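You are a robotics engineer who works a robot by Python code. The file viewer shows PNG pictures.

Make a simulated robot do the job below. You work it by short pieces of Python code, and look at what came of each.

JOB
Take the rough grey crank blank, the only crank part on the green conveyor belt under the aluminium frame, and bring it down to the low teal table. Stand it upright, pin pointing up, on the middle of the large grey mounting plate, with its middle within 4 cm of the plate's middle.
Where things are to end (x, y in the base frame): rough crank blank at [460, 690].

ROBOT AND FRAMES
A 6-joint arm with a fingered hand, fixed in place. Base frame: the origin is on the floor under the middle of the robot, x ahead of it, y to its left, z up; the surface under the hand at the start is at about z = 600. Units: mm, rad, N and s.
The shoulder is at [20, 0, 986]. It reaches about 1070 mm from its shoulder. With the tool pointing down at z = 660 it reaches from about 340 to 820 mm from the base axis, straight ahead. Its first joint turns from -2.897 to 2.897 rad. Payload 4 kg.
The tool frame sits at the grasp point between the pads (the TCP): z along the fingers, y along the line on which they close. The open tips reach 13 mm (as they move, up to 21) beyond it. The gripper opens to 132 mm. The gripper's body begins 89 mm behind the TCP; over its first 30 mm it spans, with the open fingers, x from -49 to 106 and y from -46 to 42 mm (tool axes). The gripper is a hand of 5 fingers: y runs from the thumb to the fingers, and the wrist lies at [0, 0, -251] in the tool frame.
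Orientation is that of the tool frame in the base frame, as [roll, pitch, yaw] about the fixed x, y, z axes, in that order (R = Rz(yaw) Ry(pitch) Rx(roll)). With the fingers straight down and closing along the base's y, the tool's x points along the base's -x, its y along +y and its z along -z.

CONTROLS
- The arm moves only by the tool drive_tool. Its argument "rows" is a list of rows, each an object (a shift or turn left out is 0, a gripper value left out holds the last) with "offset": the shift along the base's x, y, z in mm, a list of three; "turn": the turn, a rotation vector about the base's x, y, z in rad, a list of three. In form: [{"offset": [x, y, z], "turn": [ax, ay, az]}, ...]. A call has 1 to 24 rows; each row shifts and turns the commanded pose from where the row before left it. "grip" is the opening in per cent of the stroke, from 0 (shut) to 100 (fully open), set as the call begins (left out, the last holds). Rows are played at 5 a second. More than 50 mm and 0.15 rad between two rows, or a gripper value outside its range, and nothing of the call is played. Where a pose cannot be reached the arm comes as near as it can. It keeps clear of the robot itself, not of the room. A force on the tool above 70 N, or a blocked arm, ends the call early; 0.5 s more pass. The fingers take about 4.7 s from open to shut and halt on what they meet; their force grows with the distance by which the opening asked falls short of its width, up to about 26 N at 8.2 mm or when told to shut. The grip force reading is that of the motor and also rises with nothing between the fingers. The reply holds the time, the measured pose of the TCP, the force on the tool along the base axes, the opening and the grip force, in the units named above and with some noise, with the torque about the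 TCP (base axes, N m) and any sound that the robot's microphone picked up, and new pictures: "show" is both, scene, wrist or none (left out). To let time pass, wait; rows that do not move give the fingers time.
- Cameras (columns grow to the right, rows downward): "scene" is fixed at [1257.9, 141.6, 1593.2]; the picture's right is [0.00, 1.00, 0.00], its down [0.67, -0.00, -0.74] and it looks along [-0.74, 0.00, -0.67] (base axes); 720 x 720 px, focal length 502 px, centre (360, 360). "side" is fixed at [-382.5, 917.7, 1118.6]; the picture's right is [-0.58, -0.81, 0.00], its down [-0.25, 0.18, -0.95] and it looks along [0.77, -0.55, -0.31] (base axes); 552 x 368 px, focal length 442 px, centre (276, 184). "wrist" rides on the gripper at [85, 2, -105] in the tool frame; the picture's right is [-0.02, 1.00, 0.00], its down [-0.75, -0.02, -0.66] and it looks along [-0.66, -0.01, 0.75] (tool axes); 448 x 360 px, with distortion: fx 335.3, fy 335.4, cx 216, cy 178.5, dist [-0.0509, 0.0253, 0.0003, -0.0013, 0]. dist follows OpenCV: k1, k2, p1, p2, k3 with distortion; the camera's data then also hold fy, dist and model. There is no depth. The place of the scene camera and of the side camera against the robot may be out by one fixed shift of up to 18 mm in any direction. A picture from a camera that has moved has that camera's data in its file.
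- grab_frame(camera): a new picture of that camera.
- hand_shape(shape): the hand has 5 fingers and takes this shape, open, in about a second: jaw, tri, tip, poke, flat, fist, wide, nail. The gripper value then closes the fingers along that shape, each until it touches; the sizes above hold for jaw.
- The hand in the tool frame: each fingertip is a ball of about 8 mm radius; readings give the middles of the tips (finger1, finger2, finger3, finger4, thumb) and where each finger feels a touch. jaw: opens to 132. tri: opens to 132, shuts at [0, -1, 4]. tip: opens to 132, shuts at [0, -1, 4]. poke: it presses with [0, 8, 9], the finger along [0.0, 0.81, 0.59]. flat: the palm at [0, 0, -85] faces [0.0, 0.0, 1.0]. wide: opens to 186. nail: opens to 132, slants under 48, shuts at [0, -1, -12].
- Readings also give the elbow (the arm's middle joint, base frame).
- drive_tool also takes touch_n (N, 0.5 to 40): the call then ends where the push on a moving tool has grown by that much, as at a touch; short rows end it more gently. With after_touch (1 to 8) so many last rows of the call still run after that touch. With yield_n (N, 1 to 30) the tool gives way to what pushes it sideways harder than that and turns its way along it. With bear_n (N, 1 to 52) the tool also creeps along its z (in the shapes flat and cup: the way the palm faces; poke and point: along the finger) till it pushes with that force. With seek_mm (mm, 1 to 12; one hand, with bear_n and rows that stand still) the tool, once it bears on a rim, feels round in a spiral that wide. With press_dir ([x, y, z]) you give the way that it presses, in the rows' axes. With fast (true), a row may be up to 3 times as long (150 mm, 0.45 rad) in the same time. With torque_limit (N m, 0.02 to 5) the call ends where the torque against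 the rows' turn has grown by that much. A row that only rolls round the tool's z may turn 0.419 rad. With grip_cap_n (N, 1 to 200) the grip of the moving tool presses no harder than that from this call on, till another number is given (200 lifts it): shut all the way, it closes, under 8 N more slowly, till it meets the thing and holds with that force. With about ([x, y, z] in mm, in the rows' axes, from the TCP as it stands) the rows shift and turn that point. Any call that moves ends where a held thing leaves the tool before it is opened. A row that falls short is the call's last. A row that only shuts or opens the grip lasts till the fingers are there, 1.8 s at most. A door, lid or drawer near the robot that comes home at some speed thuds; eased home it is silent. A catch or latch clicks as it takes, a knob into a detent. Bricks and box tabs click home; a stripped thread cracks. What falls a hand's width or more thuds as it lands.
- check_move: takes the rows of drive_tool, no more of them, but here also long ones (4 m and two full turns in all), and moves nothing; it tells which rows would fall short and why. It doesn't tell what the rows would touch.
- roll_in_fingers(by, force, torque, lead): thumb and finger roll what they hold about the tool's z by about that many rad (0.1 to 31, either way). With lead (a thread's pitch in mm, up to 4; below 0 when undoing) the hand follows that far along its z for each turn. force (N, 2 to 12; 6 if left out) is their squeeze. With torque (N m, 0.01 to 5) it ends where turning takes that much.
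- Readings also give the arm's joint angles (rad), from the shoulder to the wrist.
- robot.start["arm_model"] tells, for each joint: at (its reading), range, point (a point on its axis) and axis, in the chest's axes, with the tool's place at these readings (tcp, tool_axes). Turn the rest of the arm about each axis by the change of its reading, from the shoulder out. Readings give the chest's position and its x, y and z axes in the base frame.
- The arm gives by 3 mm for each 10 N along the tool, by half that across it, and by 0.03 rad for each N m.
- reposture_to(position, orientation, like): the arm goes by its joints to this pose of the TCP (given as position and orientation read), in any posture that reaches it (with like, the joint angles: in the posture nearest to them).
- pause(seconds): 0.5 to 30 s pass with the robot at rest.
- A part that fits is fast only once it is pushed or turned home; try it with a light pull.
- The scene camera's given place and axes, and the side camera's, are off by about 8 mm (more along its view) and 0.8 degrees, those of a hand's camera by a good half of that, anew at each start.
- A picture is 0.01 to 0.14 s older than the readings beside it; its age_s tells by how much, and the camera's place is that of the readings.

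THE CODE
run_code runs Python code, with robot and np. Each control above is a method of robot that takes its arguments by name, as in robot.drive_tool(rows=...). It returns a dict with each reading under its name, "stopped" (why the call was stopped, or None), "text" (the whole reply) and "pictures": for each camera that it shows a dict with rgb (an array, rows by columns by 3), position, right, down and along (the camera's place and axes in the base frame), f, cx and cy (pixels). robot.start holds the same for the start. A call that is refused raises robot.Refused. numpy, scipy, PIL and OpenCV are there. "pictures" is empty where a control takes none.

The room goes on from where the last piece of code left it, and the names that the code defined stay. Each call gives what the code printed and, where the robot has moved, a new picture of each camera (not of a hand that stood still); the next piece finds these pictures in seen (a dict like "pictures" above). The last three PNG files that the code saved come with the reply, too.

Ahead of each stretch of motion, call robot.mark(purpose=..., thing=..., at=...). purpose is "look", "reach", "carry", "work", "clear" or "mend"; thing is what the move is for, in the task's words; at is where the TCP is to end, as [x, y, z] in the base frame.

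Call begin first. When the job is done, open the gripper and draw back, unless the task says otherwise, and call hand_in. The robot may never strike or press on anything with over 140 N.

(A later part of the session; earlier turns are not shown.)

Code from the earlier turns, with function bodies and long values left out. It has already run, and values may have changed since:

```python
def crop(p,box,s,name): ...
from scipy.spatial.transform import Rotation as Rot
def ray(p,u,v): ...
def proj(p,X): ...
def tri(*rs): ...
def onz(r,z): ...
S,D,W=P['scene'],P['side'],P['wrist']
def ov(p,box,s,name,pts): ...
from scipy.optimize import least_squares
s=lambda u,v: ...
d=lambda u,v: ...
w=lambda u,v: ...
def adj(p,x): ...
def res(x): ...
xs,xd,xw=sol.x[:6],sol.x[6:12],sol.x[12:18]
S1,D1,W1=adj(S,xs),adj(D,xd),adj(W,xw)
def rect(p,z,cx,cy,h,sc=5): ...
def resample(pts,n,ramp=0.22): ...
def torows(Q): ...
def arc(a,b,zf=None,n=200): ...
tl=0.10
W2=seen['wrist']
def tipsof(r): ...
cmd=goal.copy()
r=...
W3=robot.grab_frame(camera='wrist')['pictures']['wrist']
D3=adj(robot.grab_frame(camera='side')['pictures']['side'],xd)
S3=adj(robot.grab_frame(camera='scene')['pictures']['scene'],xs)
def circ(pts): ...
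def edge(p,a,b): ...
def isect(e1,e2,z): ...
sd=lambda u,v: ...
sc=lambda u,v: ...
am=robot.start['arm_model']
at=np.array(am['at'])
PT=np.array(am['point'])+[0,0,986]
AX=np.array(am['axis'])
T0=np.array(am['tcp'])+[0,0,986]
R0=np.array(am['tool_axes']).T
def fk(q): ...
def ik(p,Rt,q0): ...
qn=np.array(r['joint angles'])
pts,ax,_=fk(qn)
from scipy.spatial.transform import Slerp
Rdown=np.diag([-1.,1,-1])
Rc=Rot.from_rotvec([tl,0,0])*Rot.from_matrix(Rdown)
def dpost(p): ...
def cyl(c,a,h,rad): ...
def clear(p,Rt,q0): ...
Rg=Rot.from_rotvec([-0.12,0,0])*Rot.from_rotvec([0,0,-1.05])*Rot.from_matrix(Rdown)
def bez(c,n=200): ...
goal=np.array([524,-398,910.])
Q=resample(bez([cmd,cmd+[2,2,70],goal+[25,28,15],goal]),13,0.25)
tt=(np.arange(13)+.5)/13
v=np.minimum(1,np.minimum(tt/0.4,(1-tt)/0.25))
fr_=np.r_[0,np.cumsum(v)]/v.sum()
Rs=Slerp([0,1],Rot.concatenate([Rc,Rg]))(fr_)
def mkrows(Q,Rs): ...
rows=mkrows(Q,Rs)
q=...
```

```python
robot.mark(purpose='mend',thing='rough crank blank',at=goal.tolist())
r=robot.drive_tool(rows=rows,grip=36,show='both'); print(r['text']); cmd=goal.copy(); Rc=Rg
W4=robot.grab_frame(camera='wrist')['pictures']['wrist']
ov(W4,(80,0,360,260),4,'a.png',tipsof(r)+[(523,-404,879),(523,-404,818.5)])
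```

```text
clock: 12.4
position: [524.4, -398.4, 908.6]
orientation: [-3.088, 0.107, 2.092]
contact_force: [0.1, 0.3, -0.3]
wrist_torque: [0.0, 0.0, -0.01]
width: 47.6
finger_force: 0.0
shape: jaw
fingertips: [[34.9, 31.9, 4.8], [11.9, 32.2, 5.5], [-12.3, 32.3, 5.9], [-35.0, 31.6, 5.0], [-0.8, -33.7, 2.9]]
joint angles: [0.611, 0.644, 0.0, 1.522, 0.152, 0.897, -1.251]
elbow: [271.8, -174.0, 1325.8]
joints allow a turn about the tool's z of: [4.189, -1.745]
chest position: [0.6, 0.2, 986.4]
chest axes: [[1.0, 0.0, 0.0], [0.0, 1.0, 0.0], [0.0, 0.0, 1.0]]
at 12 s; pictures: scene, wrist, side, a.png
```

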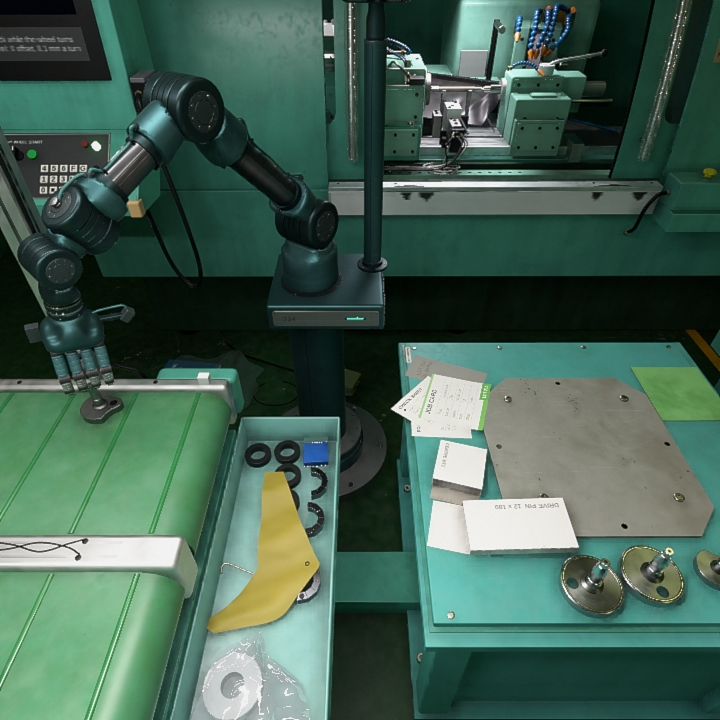

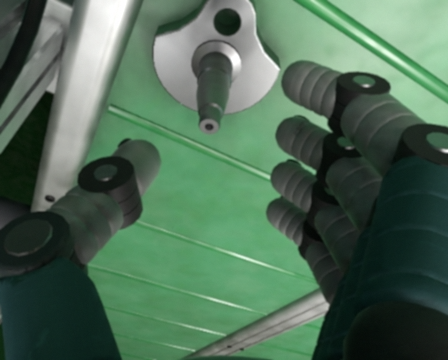

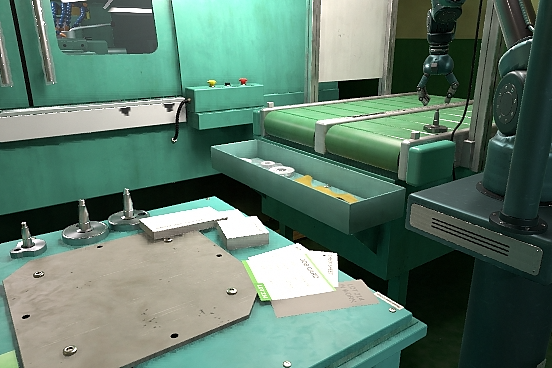

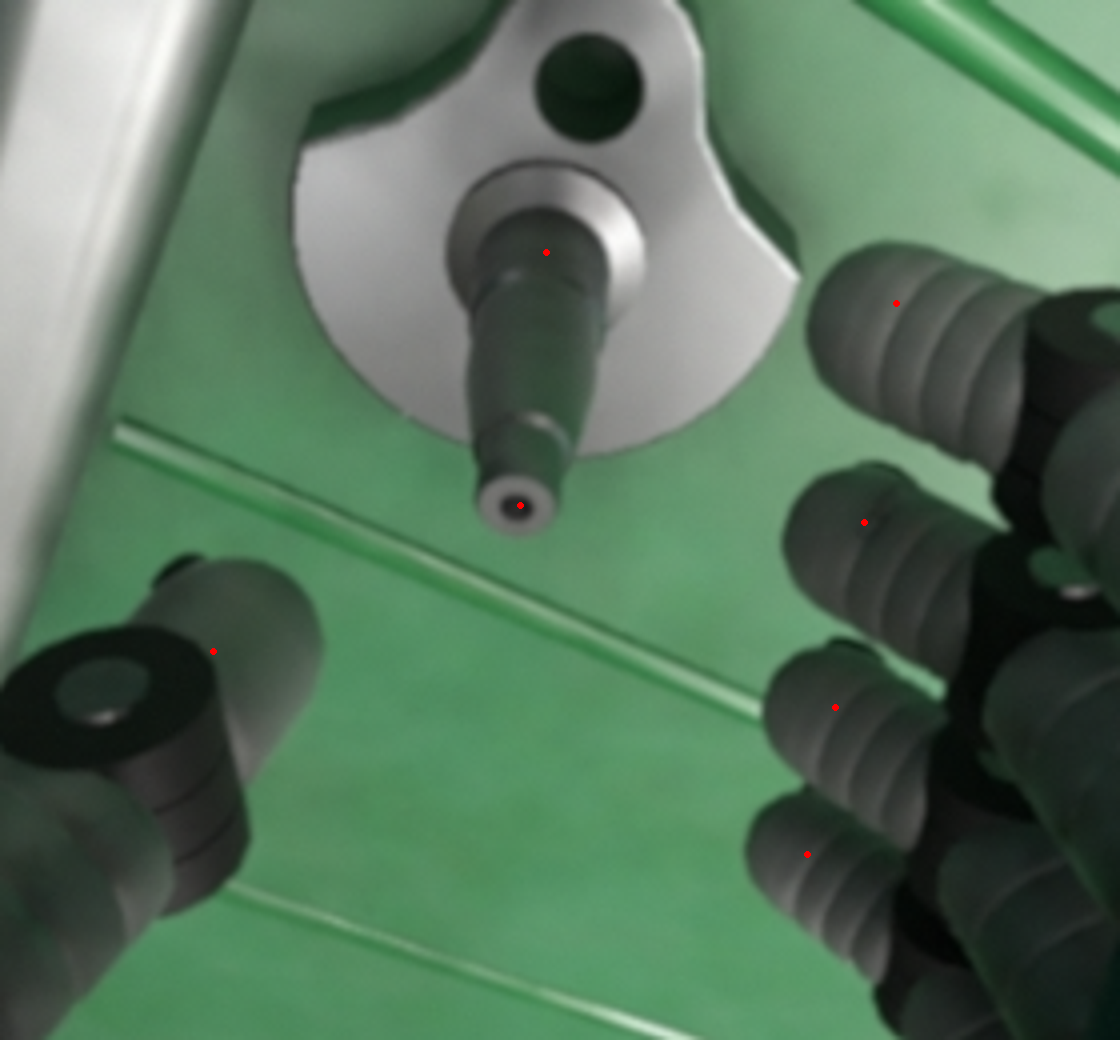

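```python
goal=np.array([522.7,-404.2,837.])-Rg.apply([0,1.8,4]); print(goal)
robot.mark(purpose='reach',thing='rough crank blank',at=goal.tolist())
fr_=np.cumsum([0,6,15,19,15,9,4,1.]); fr_/=fr_[-1]
r=robot.drive_tool(rows=torows(cmd+fr_[:,None]*(goal-cmd)),grip=26); print(r['text']); cmd=goal.copy()
```

```text
[ 521.13863819 -404.61033827  841.07845213]
clock: 14.1
position: [520.9, -404.9, 839.7]
orientation: [-3.088, 0.105, 2.092]
contact_force: [-0.9, 1.0, -0.4]
wrist_torque: [-0.01, 0.0, -0.01]
width: 35.0
finger_force: 0.1
shape: jaw
fingertips: [[34.5, 25.2, 5.0], [12.3, 24.8, 5.2], [-11.7, 25.4, 5.3], [-35.1, 25.6, 4.2], [-0.2, -27.5, 3.1]]
joint angles: [0.627, 0.728, 0.0, 1.574, 0.129, 0.761, -1.237]
elbow: [287.7, -199.4, 1297.1]
joints allow a turn about the tool's z of: [4.189, -1.745]
chest position: [0.6, 0.2, 986.4]
chest axes: [[1.0, 0.0, 0.0], [0.0, 1.0, 0.0], [0.0, 0.0, 1.0]]
at 14 s; pictures: scene, wrist, side
```

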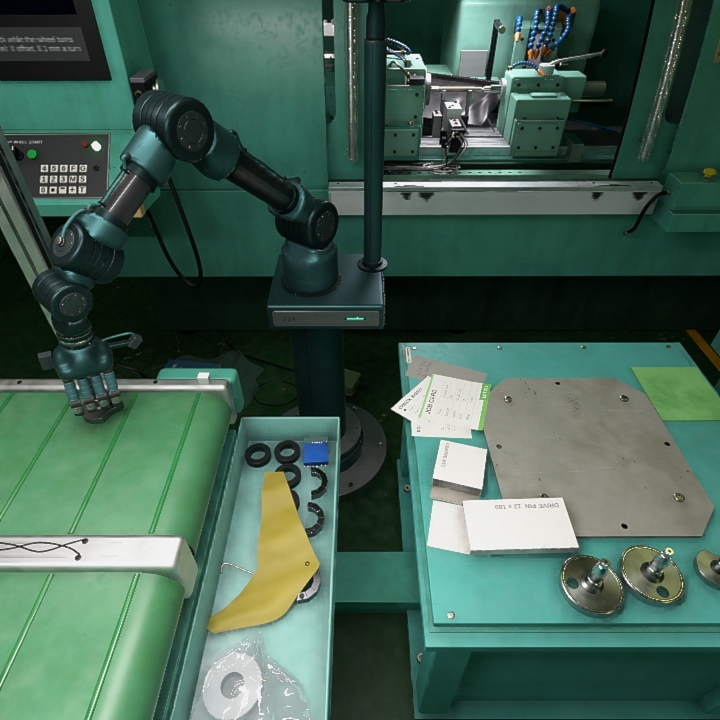

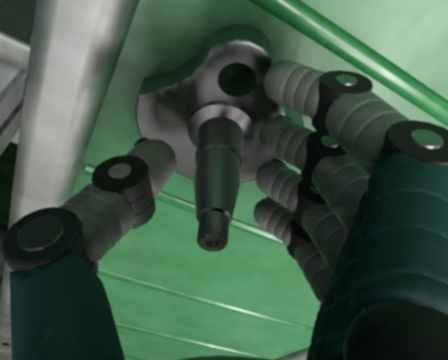

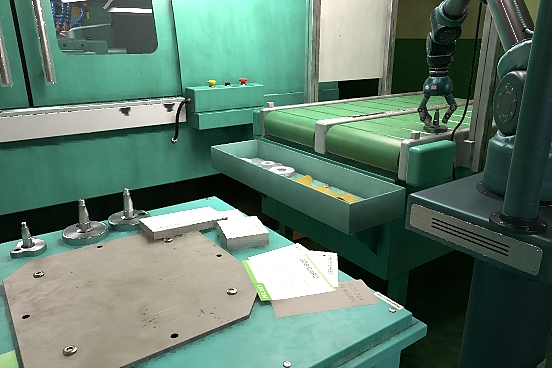

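```python
r=robot.drive_tool(rows=[{}],grip=0); print(r['text'])
```

```text
clock: 16.4
position: [521.1, -406.1, 839.7]
orientation: [-3.088, 0.105, 2.092]
contact_force: [-3.0, -1.0, 0.6]
mean force: [-0.18, -0.21, 0.26]
wrist_torque: [0.03, -0.05, -0.02]
width: 8.3
finger_force: 22.0
shape: jaw
fingertips: [[35.2, 3.2, 2.8], [12.1, 13.1, 4.3], [-12.2, 9.9, 5.4], [-35.2, 1.9, 2.7], [0.1, -15.8, 2.1]]
touch: [-, [7.7, 8.4, 6.9], [-6.3, 6.3, 5.8], -, [0.3, -7.9, 2.2]]
joint angles: [0.628, 0.728, 0.0, 1.574, 0.129, 0.761, -1.237]
elbow: [290.4, -195.9, 1300.5]
joints allow a turn about the tool's z of: [4.189, -1.745]
chest position: [0.6, 0.2, 986.4]
chest axes: [[1.0, 0.0, 0.0], [0.0, 1.0, 0.0], [0.0, 0.0, 1.0]]
at 16 s; pictures: scene, wrist, side
```

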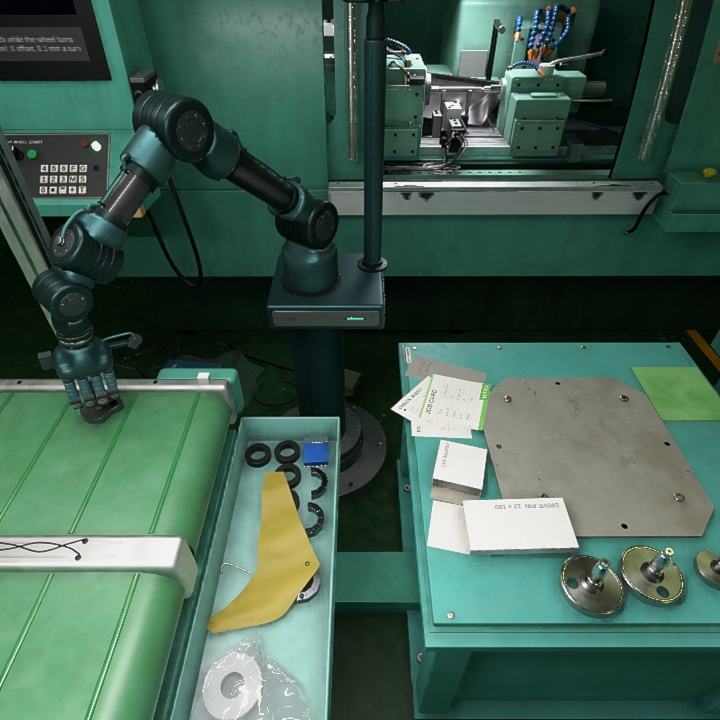

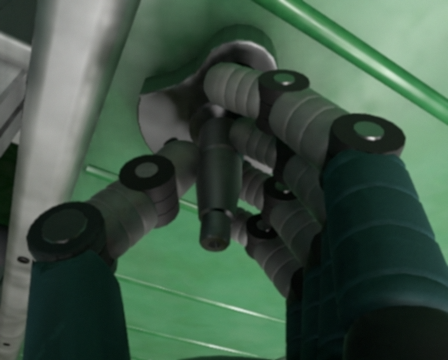

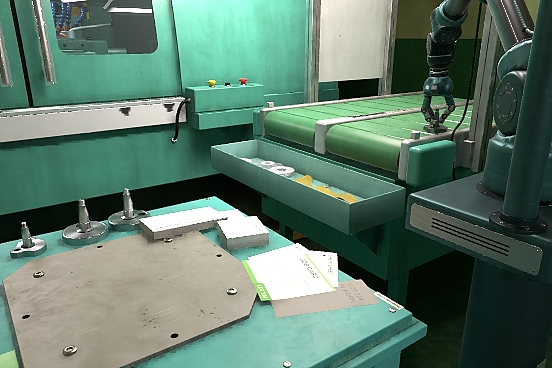

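```python
Wg=seen['wrist']
place=np.array([460.5,690.5,651.])
robot.mark(purpose='carry',thing='rough crank blank',at=place.tolist())
goal=np.array([545,-255,895.])
Q=resample(bez([cmd,cmd+[6,0,55],goal+[0,-110,0],goal]),11,0.42)
fr_=np.clip((Q[:,1]-cmd[1])/(goal[1]-cmd[1]),0,1)
Rs=Rot.from_rotvec(np.outer(fr_*0.25,[0,0,1]))*Rg
print(Q.round())
r=robot.drive_tool(rows=mkrows(Q,Rs)); print(r['text']); cmd=goal.copy(); Rc=Rs[-1]
```

```text
[[ 521. -405.  841.]
 [ 521. -405.  844.]
 [ 523. -404.  853.]
 [ 526. -400.  868.]
 [ 532. -386.  883.]
 [ 538. -360.  891.]
 [ 541. -332.  894.]
 [ 544. -304.  895.]
 [ 545. -283.  895.]
 [ 545. -267.  895.]
 [ 545. -258.  895.]
 [ 545. -255.  895.]]
clock: 19.1
position: [545.0, -253.8, 894.9]
orientation: [-3.082, 0.104, 2.341]
contact_force: [0.3, 0.0, -4.9]
wrist_torque: [0.02, -0.02, -0.02]
width: 5.9
finger_force: 25.6
shape: jaw
fingertips: [[35.1, -2.0, 1.1], [12.2, 15.2, 6.4], [-12.4, 11.2, 5.8], [-35.0, -2.5, 1.1], [0.1, -11.0, 1.7]]
touch: [-, [8.1, 10.8, 6.3], [-7.1, 7.9, 4.9], -, [-0.8, -3.5, 2.4]]
joint angles: [0.391, 0.55, 0.0, 1.752, 0.134, 0.764, -1.255]
elbow: [271.6, -105.3, 1353.0]
joints allow a turn about the tool's z of: [4.189, -1.745]
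chest position: [0.7, 0.2, 986.4]
chest axes: [[1.0, 0.0, -0.0001], [0.0, 1.0, 0.0], [0.0001, 0.0, 1.0]]
at 19 s; pictures: scene, wrist, side
```

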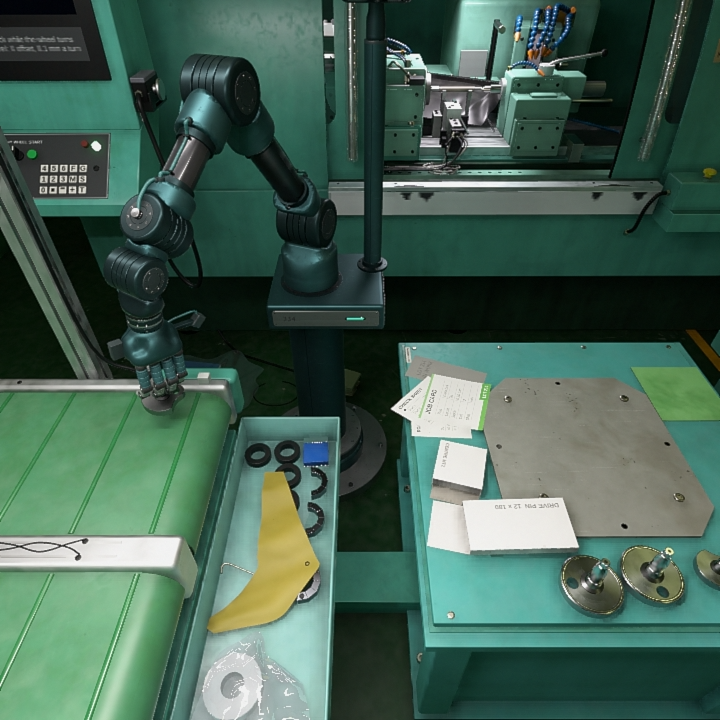

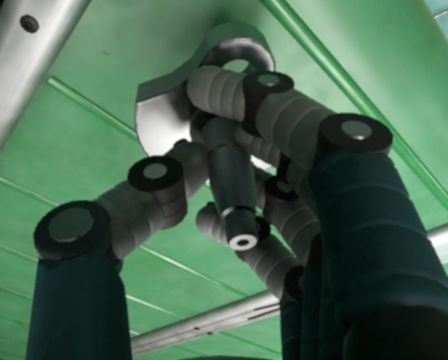

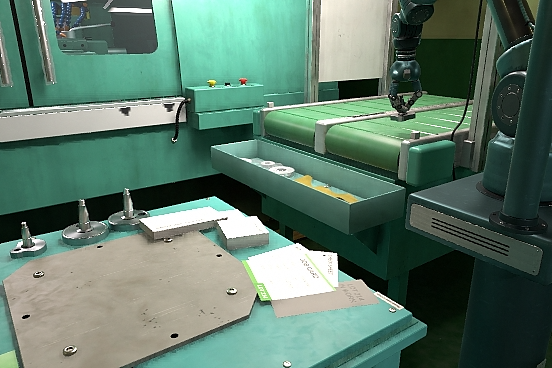

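```python
W5=robot.grab_frame(camera='wrist')['pictures']['wrist']
D5=adj(robot.grab_frame(camera='side')['pictures']['side'],xd)
crop(Wg,(110,0,310,270),4,'a.png'); crop(W5,(110,0,310,270),4,'b.png'); crop(D5,(380,80,430,130),16,'c.png')
```

```text
at 19 s; pictures: a.png, b.png, c.png
```

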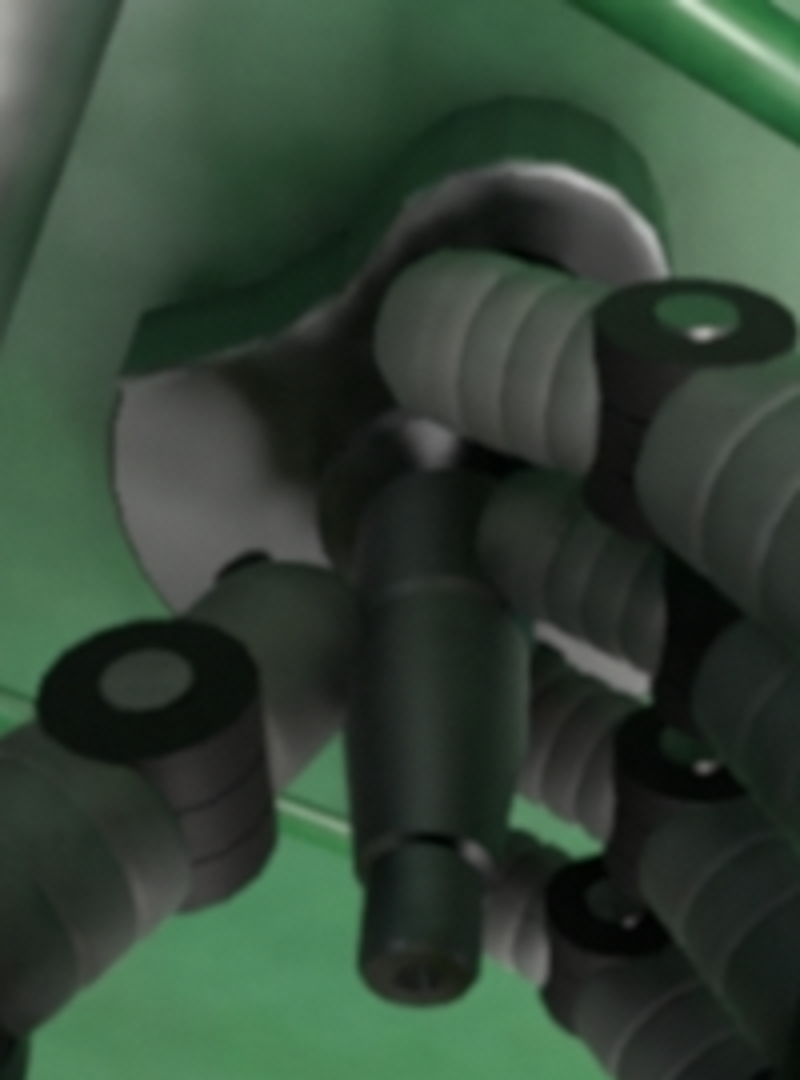

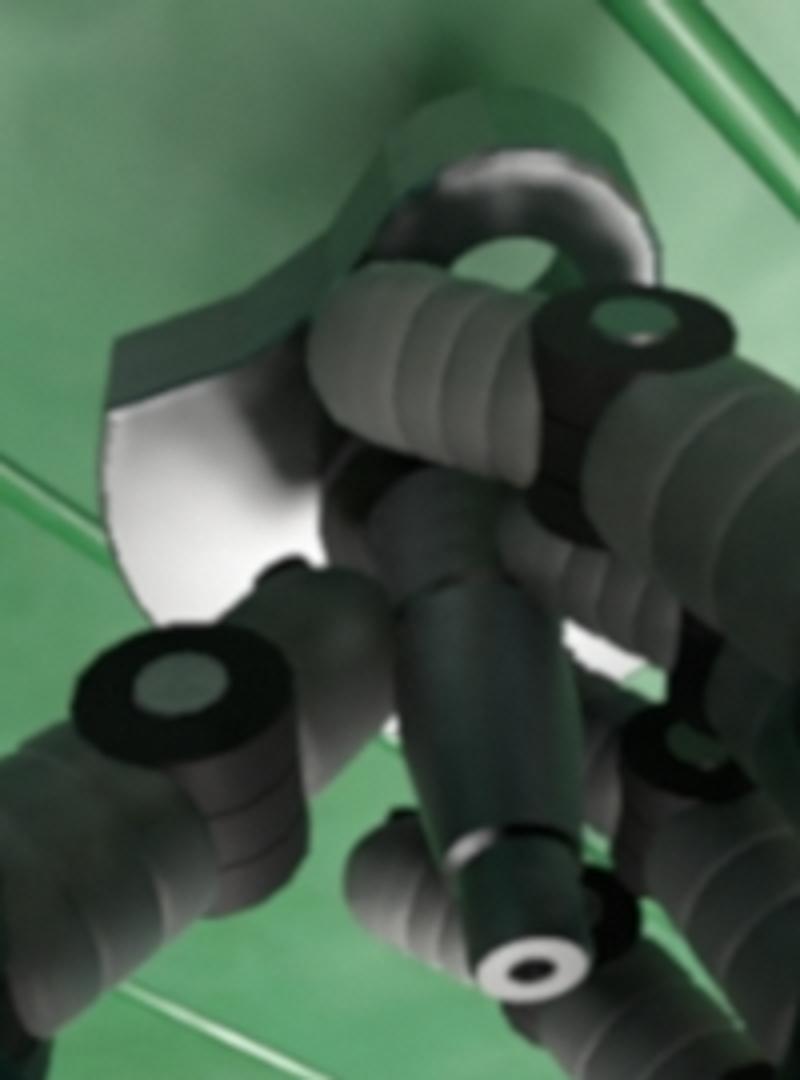

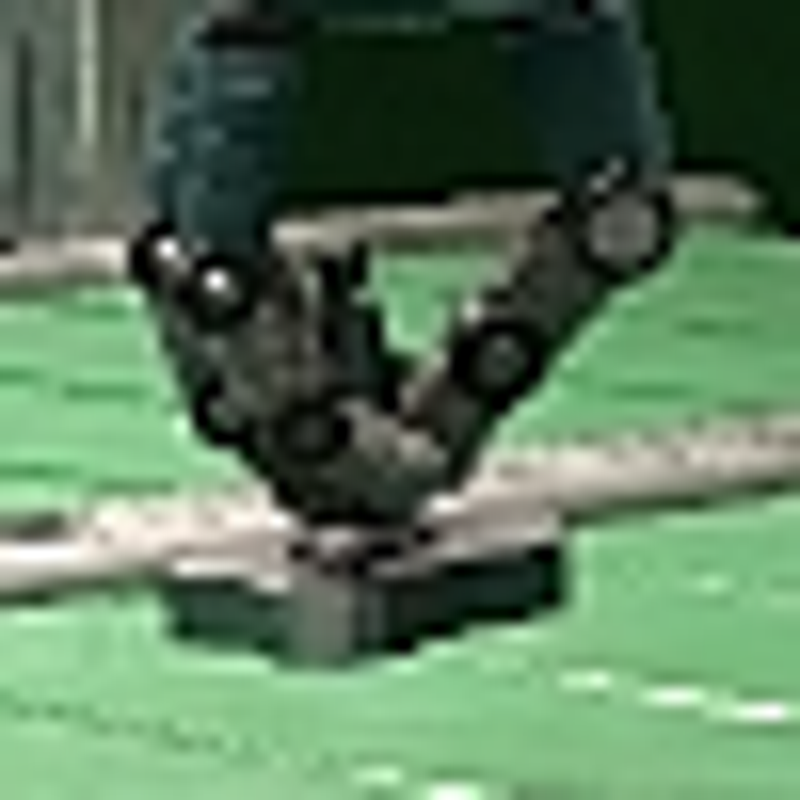

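```python
cw=lambda u,v:(110+u/4,v/4)
top=onz(ray(Wg,*cw(420,974)),879); 
M=np.array([top,onz(ray(Wg,*cw(120,382)),818),onz(ray(Wg,*cw(141,314)),802),onz(ray(Wg,*cw(525,161)),818),onz(ray(Wg,*cw(320,510)),818.5),onz(ray(Wg,*cw(425,581)),837)])
print(M)
B0=np.array([top[0],top[1],802.]); Mb=M-B0
uvs=[cw(532,969),cw(108,412),cw(116,339),cw(520,149),cw(321,520),cw(455,580)]
def f(x):
    Rb=Rot.from_rotvec(x[3:]); return np.concatenate([(proj(W5,x[:3]+Rb.apply(m))-uv)*wt for m,uv,wt in zip(Mb,uvs,[(1,1),(1,1),(1,1),(.2,1),(1,.2),(.2,1)])])
s2=least_squares(f,np.r_[cmd-[0,0,39],0,0,.25]); Rb=Rot.from_rotvec(s2.x[3:]); up=Rb.apply([0,0,1])
print(s2.x.round(3),s2.cost,'up',up.round(3))
Rm=Rot.from_euler('xyz',r['orientation']); up_t=Rm.inv().apply(up); bot_t=Rm.inv().apply(s2.x[:3]-r['position']); print(up_t.round(3),bot_t.round(1))
axs=np.cross(up,[0,0,1]); lev=Rot.from_rotvec(axs/np.linalg.norm(axs)*np.arccos(up[2]))
Rp=Rot.from_rotvec([0,0,1.25])*lev*Rc
zt=Rp.apply([0,0,1]); print('lean',zt.round(3),np.degrees(np.arctan2(zt[1],zt[0])))
place=np.array([460.5,690.5,611.7])-Rp.apply(bot_t); print(place)
goal=place+[0,0,22]
path=bez([cmd,[560,100,900],[490,660,880],goal])
Q=resample(path,24,0.14); print(np.linalg.norm(np.diff(Q,axis=0),axis=1).max()); print(Q.round())
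```

```text
[[ 520.7 -402.1  879. ]
 [ 483.9 -406.7  818. ]
 [ 483.6 -408.6  802. ]
 [ 508.2 -365.7  818. ]
 [ 509.1 -411.   818.5]
 [ 517.2 -399.3  837. ]]
[ 5.42823e+02 -2.51717e+02  8.56587e+02 -8.60000e-02  1.20000e-01
  2.68000e-01] 0.6551671212083333 up [0.107 0.101 0.989]
[-0.105  0.088 -0.991] [ 7.   2.1 37.7]
lean [ 0.058  0.124 -0.991] 65.06081553770277
[465.521365   686.83093466 649.62494185]
49.382223287939475
[[ 545. -255.  895.]
 [ 545. -248.  895.]
 [ 546. -226.  895.]
 [ 547. -189.  896.]
 [ 547. -140.  896.]
 [ 547.  -90.  895.]
 [ 545.  -41.  894.]
 [ 544.    9.  893.]
 [ 541.   58.  891.]
 [ 539.  107.  888.]
 [ 535.  156.  884.]
 [ 532.  205.  880.]
 [ 528.  254.  875.]
 [ 524.  303.  869.]
 [ 519.  352.  861.]
 [ 514.  400.  852.]
 [ 508.  448.  841.]
 [ 502.  495.  828.]
 [ 496.  541.  812.]
 [ 489.  586.  791.]
 [ 482.  627.  765.]
 [ 475.  662.  731.]
 [ 469.  680.  700.]
 [ 466.  686.  679.]
 [ 466.  687.  672.]]
at 19 s; pictures: none, as the robot has not moved
```

```python
L=np.r_[0,np.cumsum(np.linalg.norm(np.diff(Q,axis=0),axis=1))]
Rs=Slerp([0,1],Rot.concatenate([Rc,Rp]))(np.clip(L/L[-1],0,1))
rows=mkrows(Q,Rs); ck=robot.check_move(rows=rows); print(ck['text'])
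ck2=robot.check_move(rows=mkrows(Q[::4],Rs[::4])+[dict(offset=[0,0,-32]),dict(offset=[0,0,120])]); print(ck2['text'])
assert 'every row is in reach' in ck['text'] and 'every row is in reach' in ck2['text']
robot.mark(purpose='carry',thing='rough crank blank',at=place.tolist())
r=robot.drive_tool(rows=rows); print(r['text']); cmd=goal.copy(); Rc=Rp
W6=robot.grab_frame(camera='wrist')['pictures']['wrist']
D6=adj(robot.grab_frame(camera='side')['pictures']['side'],xd); S6=adj(robot.grab_frame(camera='scene')['pictures']['scene'],xs)
crop(W6,(110,0,310,270),4,'a.png'); ov(D6,(70,200,170,320),8,'b.png',[(460.5,690.5,611.7)]); ov(S6,(540,380,640,480),8,'c.png',[(460.5,690.5,611.7)])
```

```text
every row is in reach
fingertips at the last pose, as now bent (base frame): [[435.0, 670.0, 666.0], [448.0, 696.0, 665.0], [472.0, 702.0, 667.0], [498.0, 699.0, 673.0], [470.0, 677.0, 669.0]]
every row is in reach
fingertips at the last pose, as now bent (base frame): [[435.0, 670.0, 754.0], [448.0, 696.0, 753.0], [472.0, 702.0, 755.0], [498.0, 699.0, 761.0], [470.0, 677.0, 757.0]]
clock: 24.3
position: [465.7, 685.1, 668.1]
orientation: [3.054, 0.109, -2.704]
contact_force: [-0.5, 0.4, -5.7]
wrist_torque: [-0.05, -0.01, -0.02]
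width: 5.2
finger_force: 26.1
shape: jaw
fingertips: [[35.1, -2.0, 1.1], [12.0, 14.2, 6.1], [-12.0, 10.0, 4.9], [-35.0, -2.5, 1.1], [-0.5, -12.2, 2.5]]
touch: [-, [8.1, 10.3, 5.0], [-6.2, 7.8, 5.5], -, [-0.2, -5.5, 2.3]]
joint angles: [-0.986, 1.326, 0.0, 0.75, -0.03, 0.927, -1.0]
elbow: [268.9, 375.5, 1056.0]
joints allow a turn about the tool's z of: [4.014, -1.92]
chest position: [0.7, 0.3, 986.4]
chest axes: [[1.0, 0.0, -0.0001], [0.0, 1.0, -0.0001], [0.0001, 0.0001, 1.0]]
at 24 s; pictures: scene, wrist, side, a.png, b.png, c.png
```

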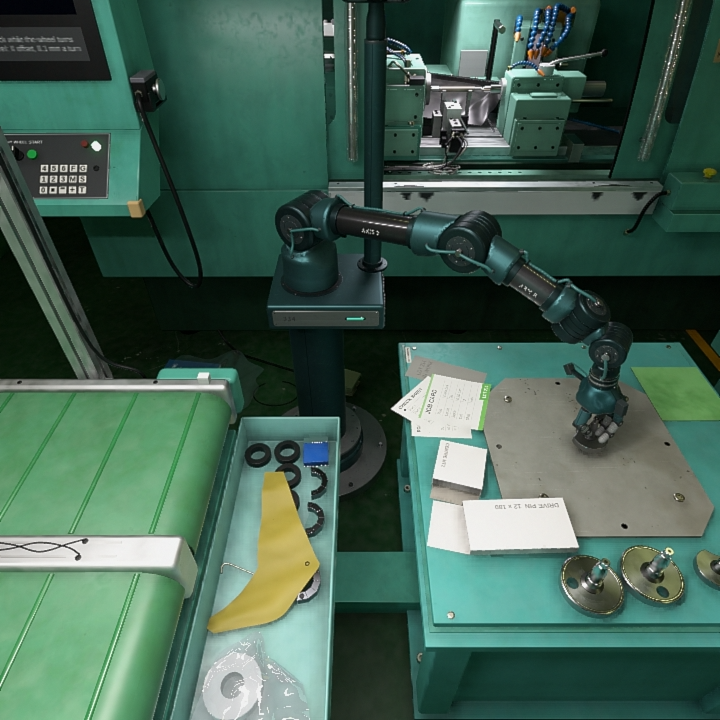

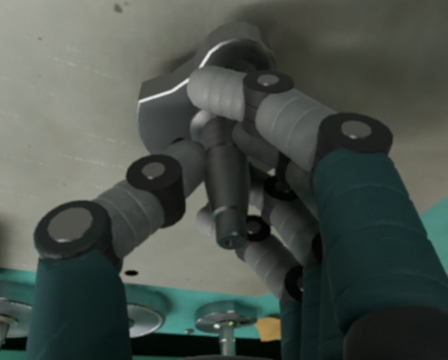

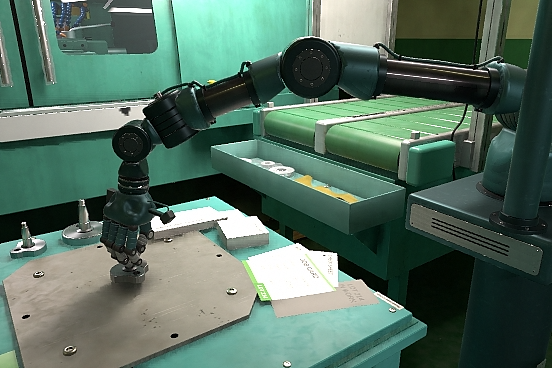

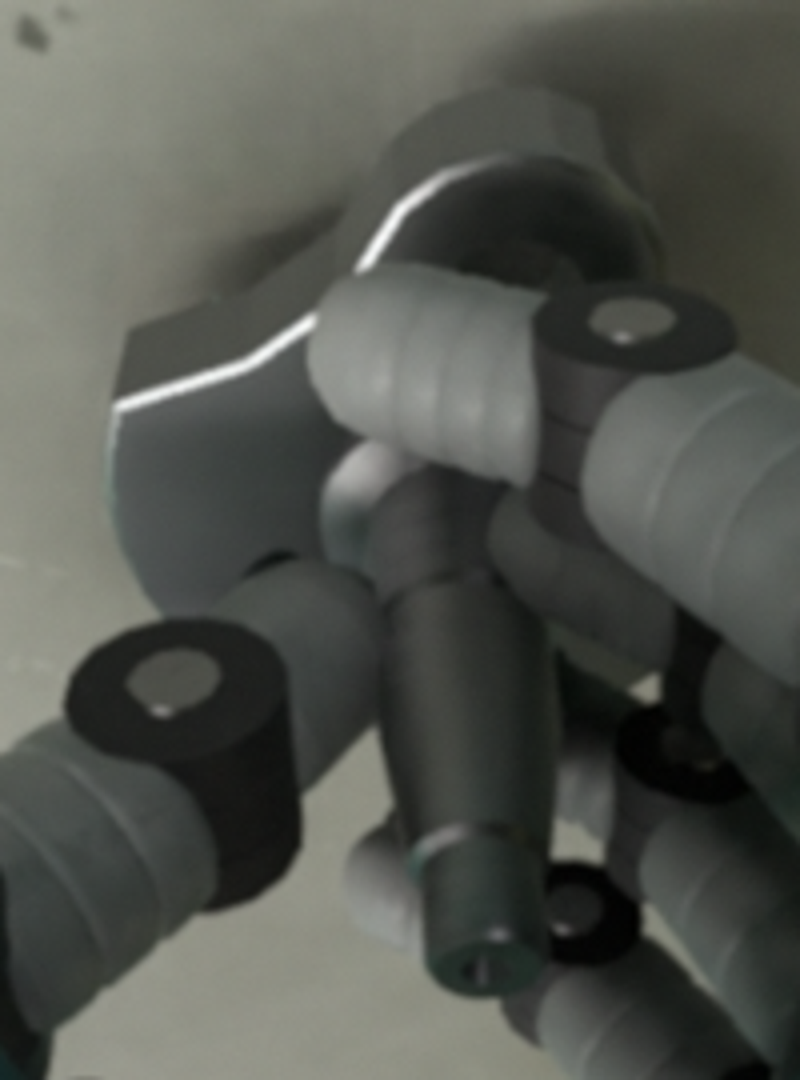

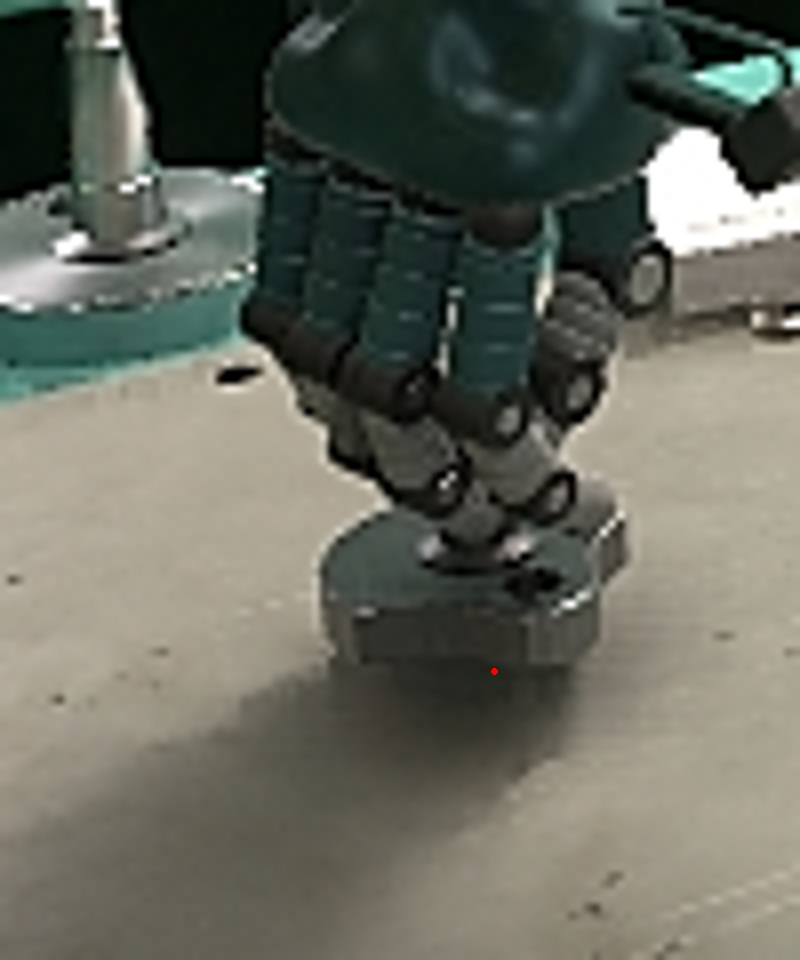

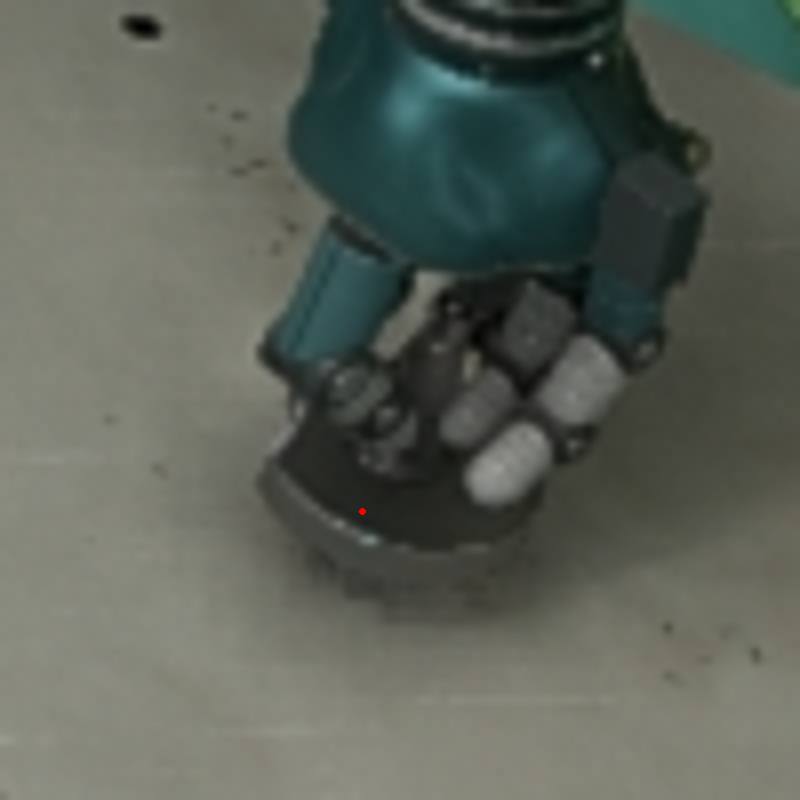

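```python
W5=W6; uvs=[cw(485,966),cw(115,407),cw(129,329),cw(525,153),cw(323,520),cw(445,577)]
s2=least_squares(f,np.r_[cmd-[0,0,39],0,0,1.5]); up=Rot.from_rotvec(s2.x[3:]).apply([0,0,1]); print(s2.x.round(2),s2.cost,up.round(3))
axs=np.cross(up,[0,0,1]); assert np.linalg.norm(axs)<0.12
rows=[dict(offset=[0,0,-5],turn=(axs/3).tolist()) for i in range(3)]+[dict(offset=[0,0,-2.5]) for i in range(8)]
r=robot.drive_tool(rows=rows,touch_n=6); print(r['text'])
```

```text
[4.5875e+02 6.8943e+02 6.2935e+02 7.0000e-02 0.0000e+00 1.5400e+00] 1.2778553481474093 [ 0.047 -0.043  0.998]
clock: 26.5
position: [465.1, 687.4, 650.7]
orientation: [3.11, 0.127, -2.699]
contact_force: [0.4, -1.1, -4.3]
wrist_torque: [-0.03, 0.03, -0.03]
width: 5.2
finger_force: 26.0
shape: jaw
fingertips: [[35.1, -2.0, 1.1], [12.1, 14.2, 4.7], [-12.0, 10.0, 4.9], [-35.0, -2.5, 1.1], [0.3, -12.9, 2.5]]
touch: [-, [8.5, 10.0, 6.0], [-6.5, 7.3, 3.9], -, [0.2, -5.3, 2.4]]
joint angles: [-1.016, 1.375, 0.0, 0.693, 0.073, 0.946, -1.061]
elbow: [259.2, 384.0, 1035.8]
joints allow a turn about the tool's z of: [4.014, -1.92]
chest position: [0.6, 0.3, 986.4]
chest axes: [[1.0, 0.0, 0.0], [0.0, 1.0, -0.0001], [0.0, 0.0001, 1.0]]
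stopped in row 8: the force on the tool changed by as much as was asked; the commanded pose now lies on the row's line, as far along as the tool got
at 26 s; pictures: scene, wrist, side
```

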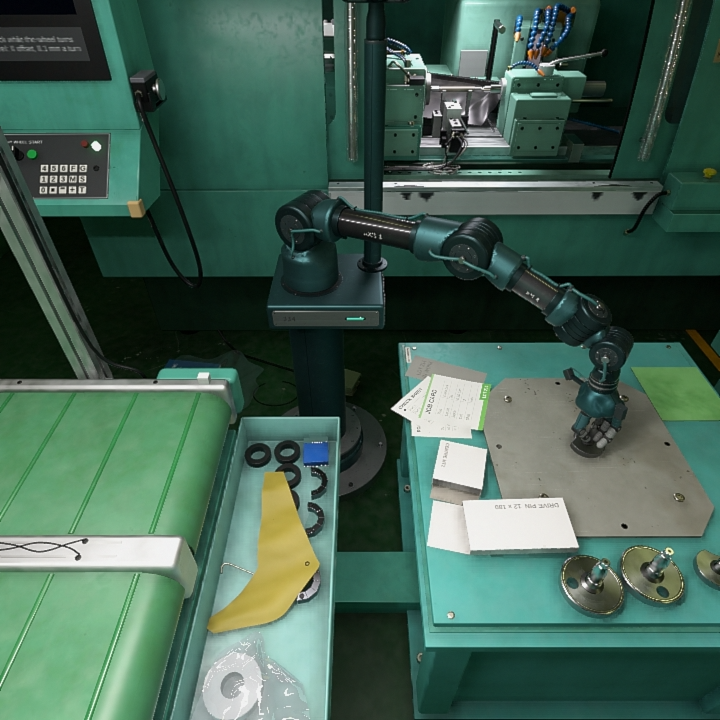

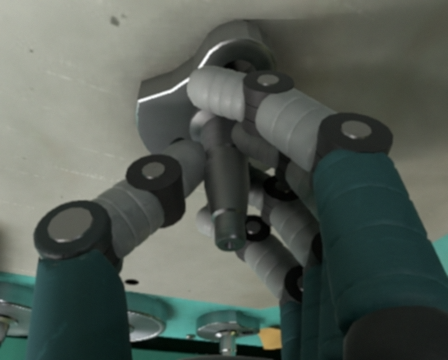

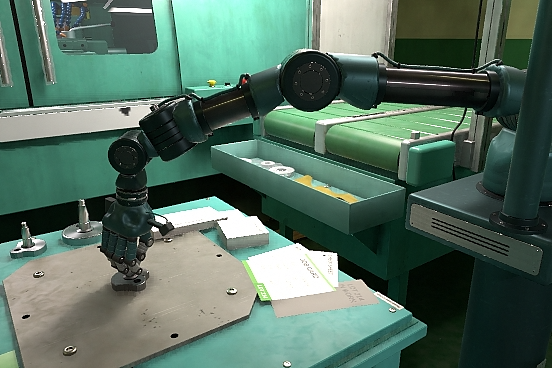

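```python
robot.mark(purpose='clear',thing='rough crank blank',at=[445,655,800])
r=robot.drive_tool(rows=[dict(offset=[0,0,-1.2])]+[{}]*6,grip=40); print(r['text'])
```

```text
clock: 28.3
position: [465.7, 687.0, 648.9]
orientation: [3.108, 0.129, -2.699]
contact_force: [-0.4, 0.8, 0.2]
mean force: [0.15, 0.12, 0.27]
wrist_torque: [0.02, -0.02, 0.0]
width: 52.8
finger_force: 0.1
shape: jaw
fingertips: [[34.9, 33.1, 5.2], [12.2, 35.2, 5.6], [-12.0, 34.5, 5.3], [-35.6, 33.3, 5.4], [-0.2, -36.4, 3.3]]
joint angles: [-1.016, 1.375, 0.0, 0.695, 0.073, 0.941, -1.061]
elbow: [259.2, 384.0, 1035.8]
joints allow a turn about the tool's z of: [4.014, -1.92]
chest position: [0.6, 0.2, 986.4]
chest axes: [[1.0, 0.0, 0.0], [0.0, 1.0, 0.0], [0.0, 0.0, 1.0]]
at 28 s; pictures: scene, wrist, side
```

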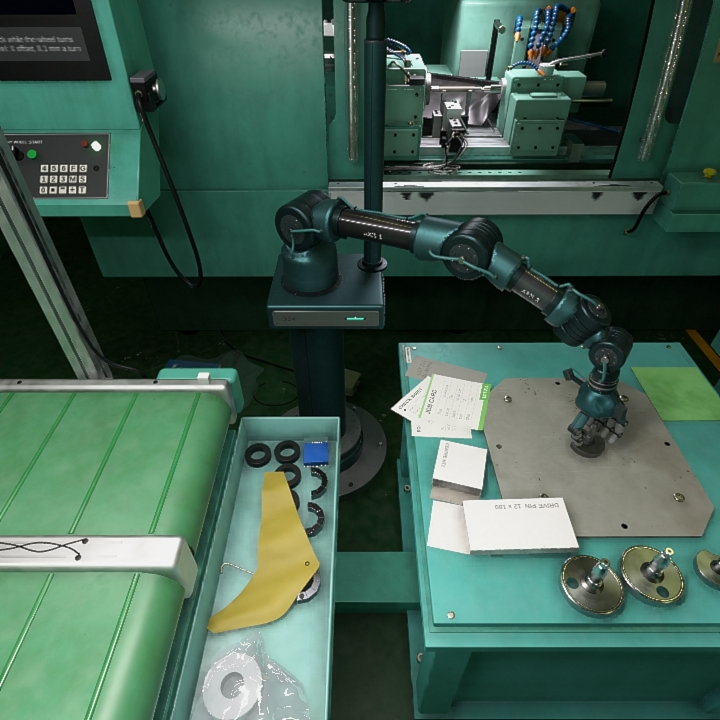

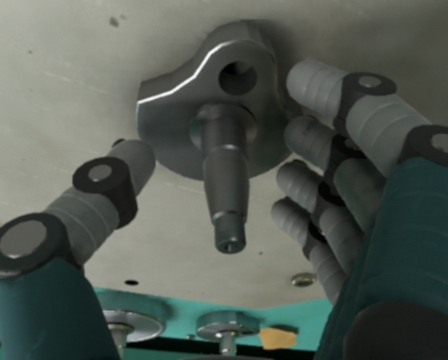

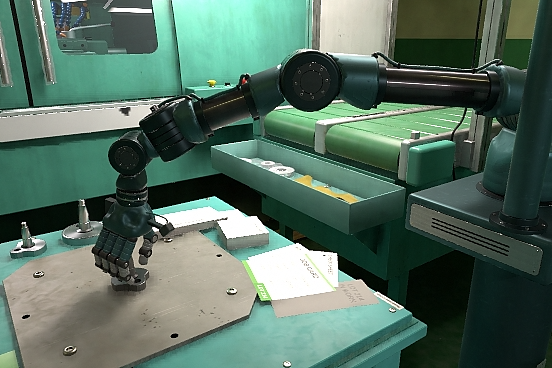

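```python
cmd=np.array(r['position'],float); goal=np.array([420,645,810.])
robot.mark(purpose='clear',thing='rough crank blank',at=goal.tolist())
Q=resample(bez([cmd,cmd+[0,0,110],goal]),10,0.35)
r=robot.drive_tool(rows=torows(Q),grip=100); print(r['text'])
D7=adj(robot.grab_frame(camera='side')['pictures']['side'],xd); S7=adj(robot.grab_frame(camera='scene')['pictures']['scene'],xs)
pp=[(460,690,628),(460,690,689)]
ov(D7,(70,200,170,320),8,'b.png',pp); ov(S7,(540,380,640,480),8,'c.png',pp)
```

```text
clock: 30.8
position: [419.7, 643.7, 810.8]
orientation: [3.108, 0.129, -2.699]
contact_force: [0.2, 0.1, 0.2]
wrist_torque: [0.03, -0.03, 0.01]
width: 131.7
finger_force: 0.0
shape: jaw
fingertips: [[35.3, 74.4, 5.5], [11.7, 74.3, 6.4], [-11.7, 73.3, 4.6], [-35.3, 73.8, 4.5], [-0.2, -77.8, 2.9]]
joint angles: [-1.038, 0.97, 0.0, 1.14, 0.075, 0.902, -1.038]
elbow: [223.5, 343.5, 1208.4]
joints allow a turn about the tool's z of: [4.014, -1.92]
chest position: [0.6, 0.1, 986.4]
chest axes: [[1.0, 0.0, 0.0], [0.0, 1.0, 0.0001], [0.0, -0.0001, 1.0]]
at 31 s; pictures: scene, wrist, side, b.png, c.png
```

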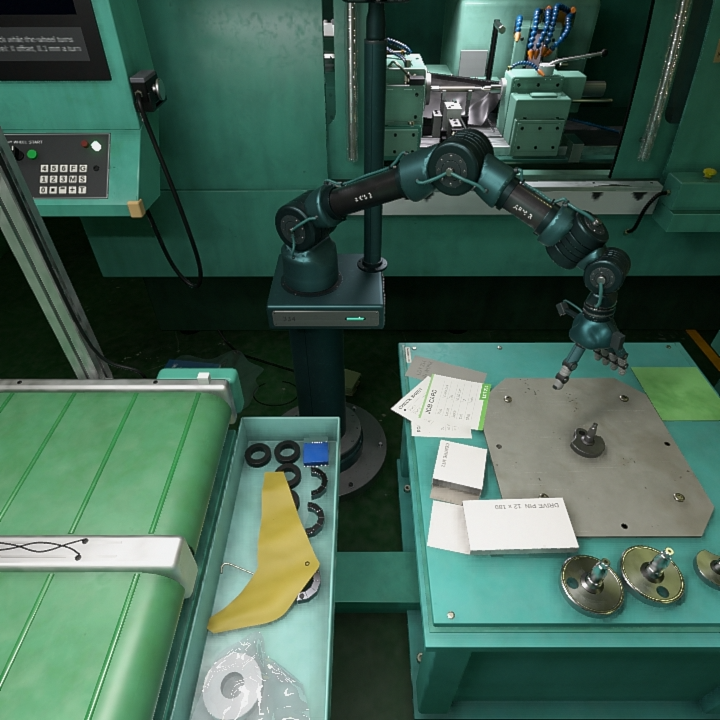

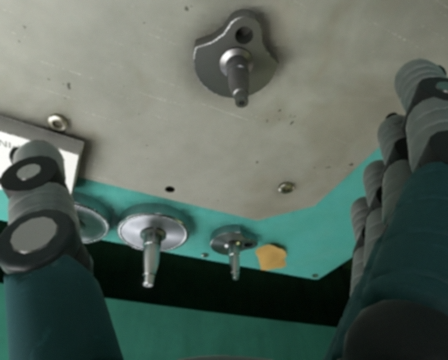

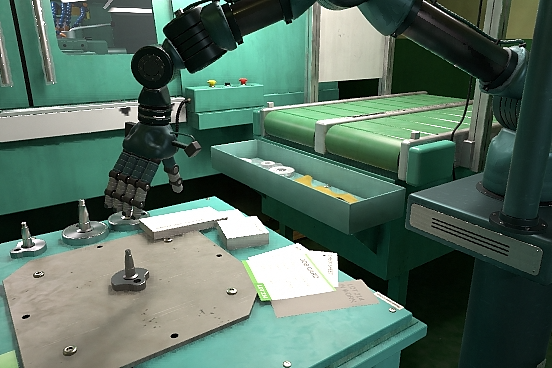

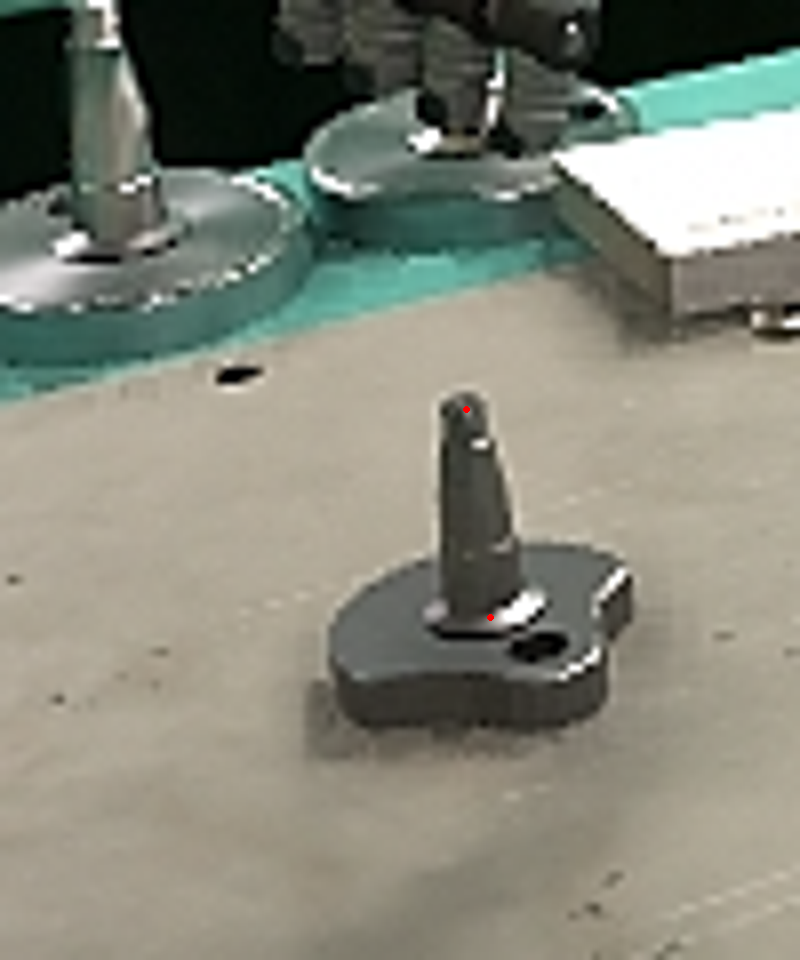

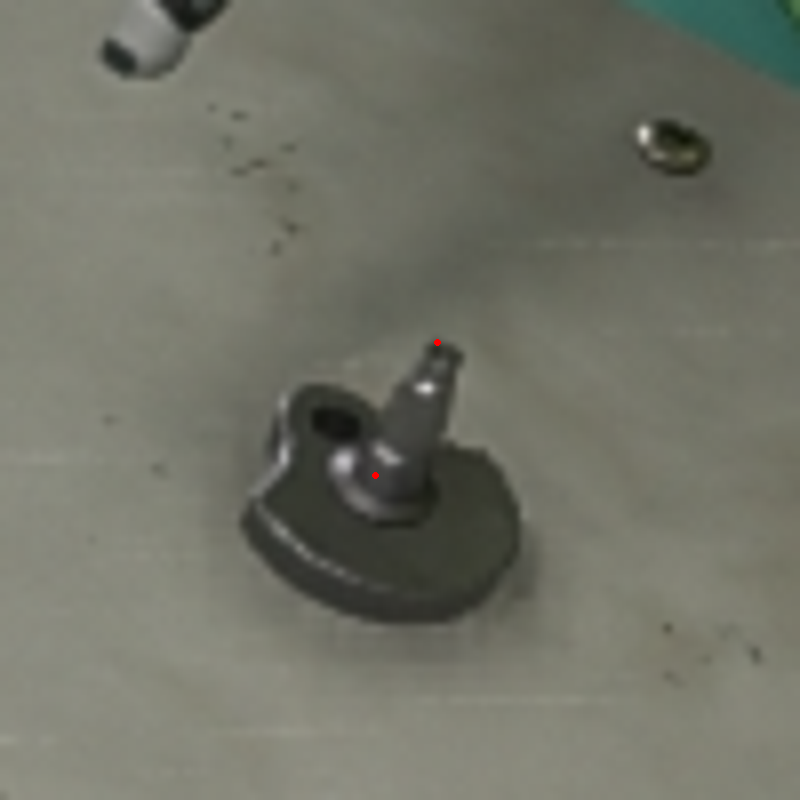

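Request:
hand_in()

```text
Handed in.
```

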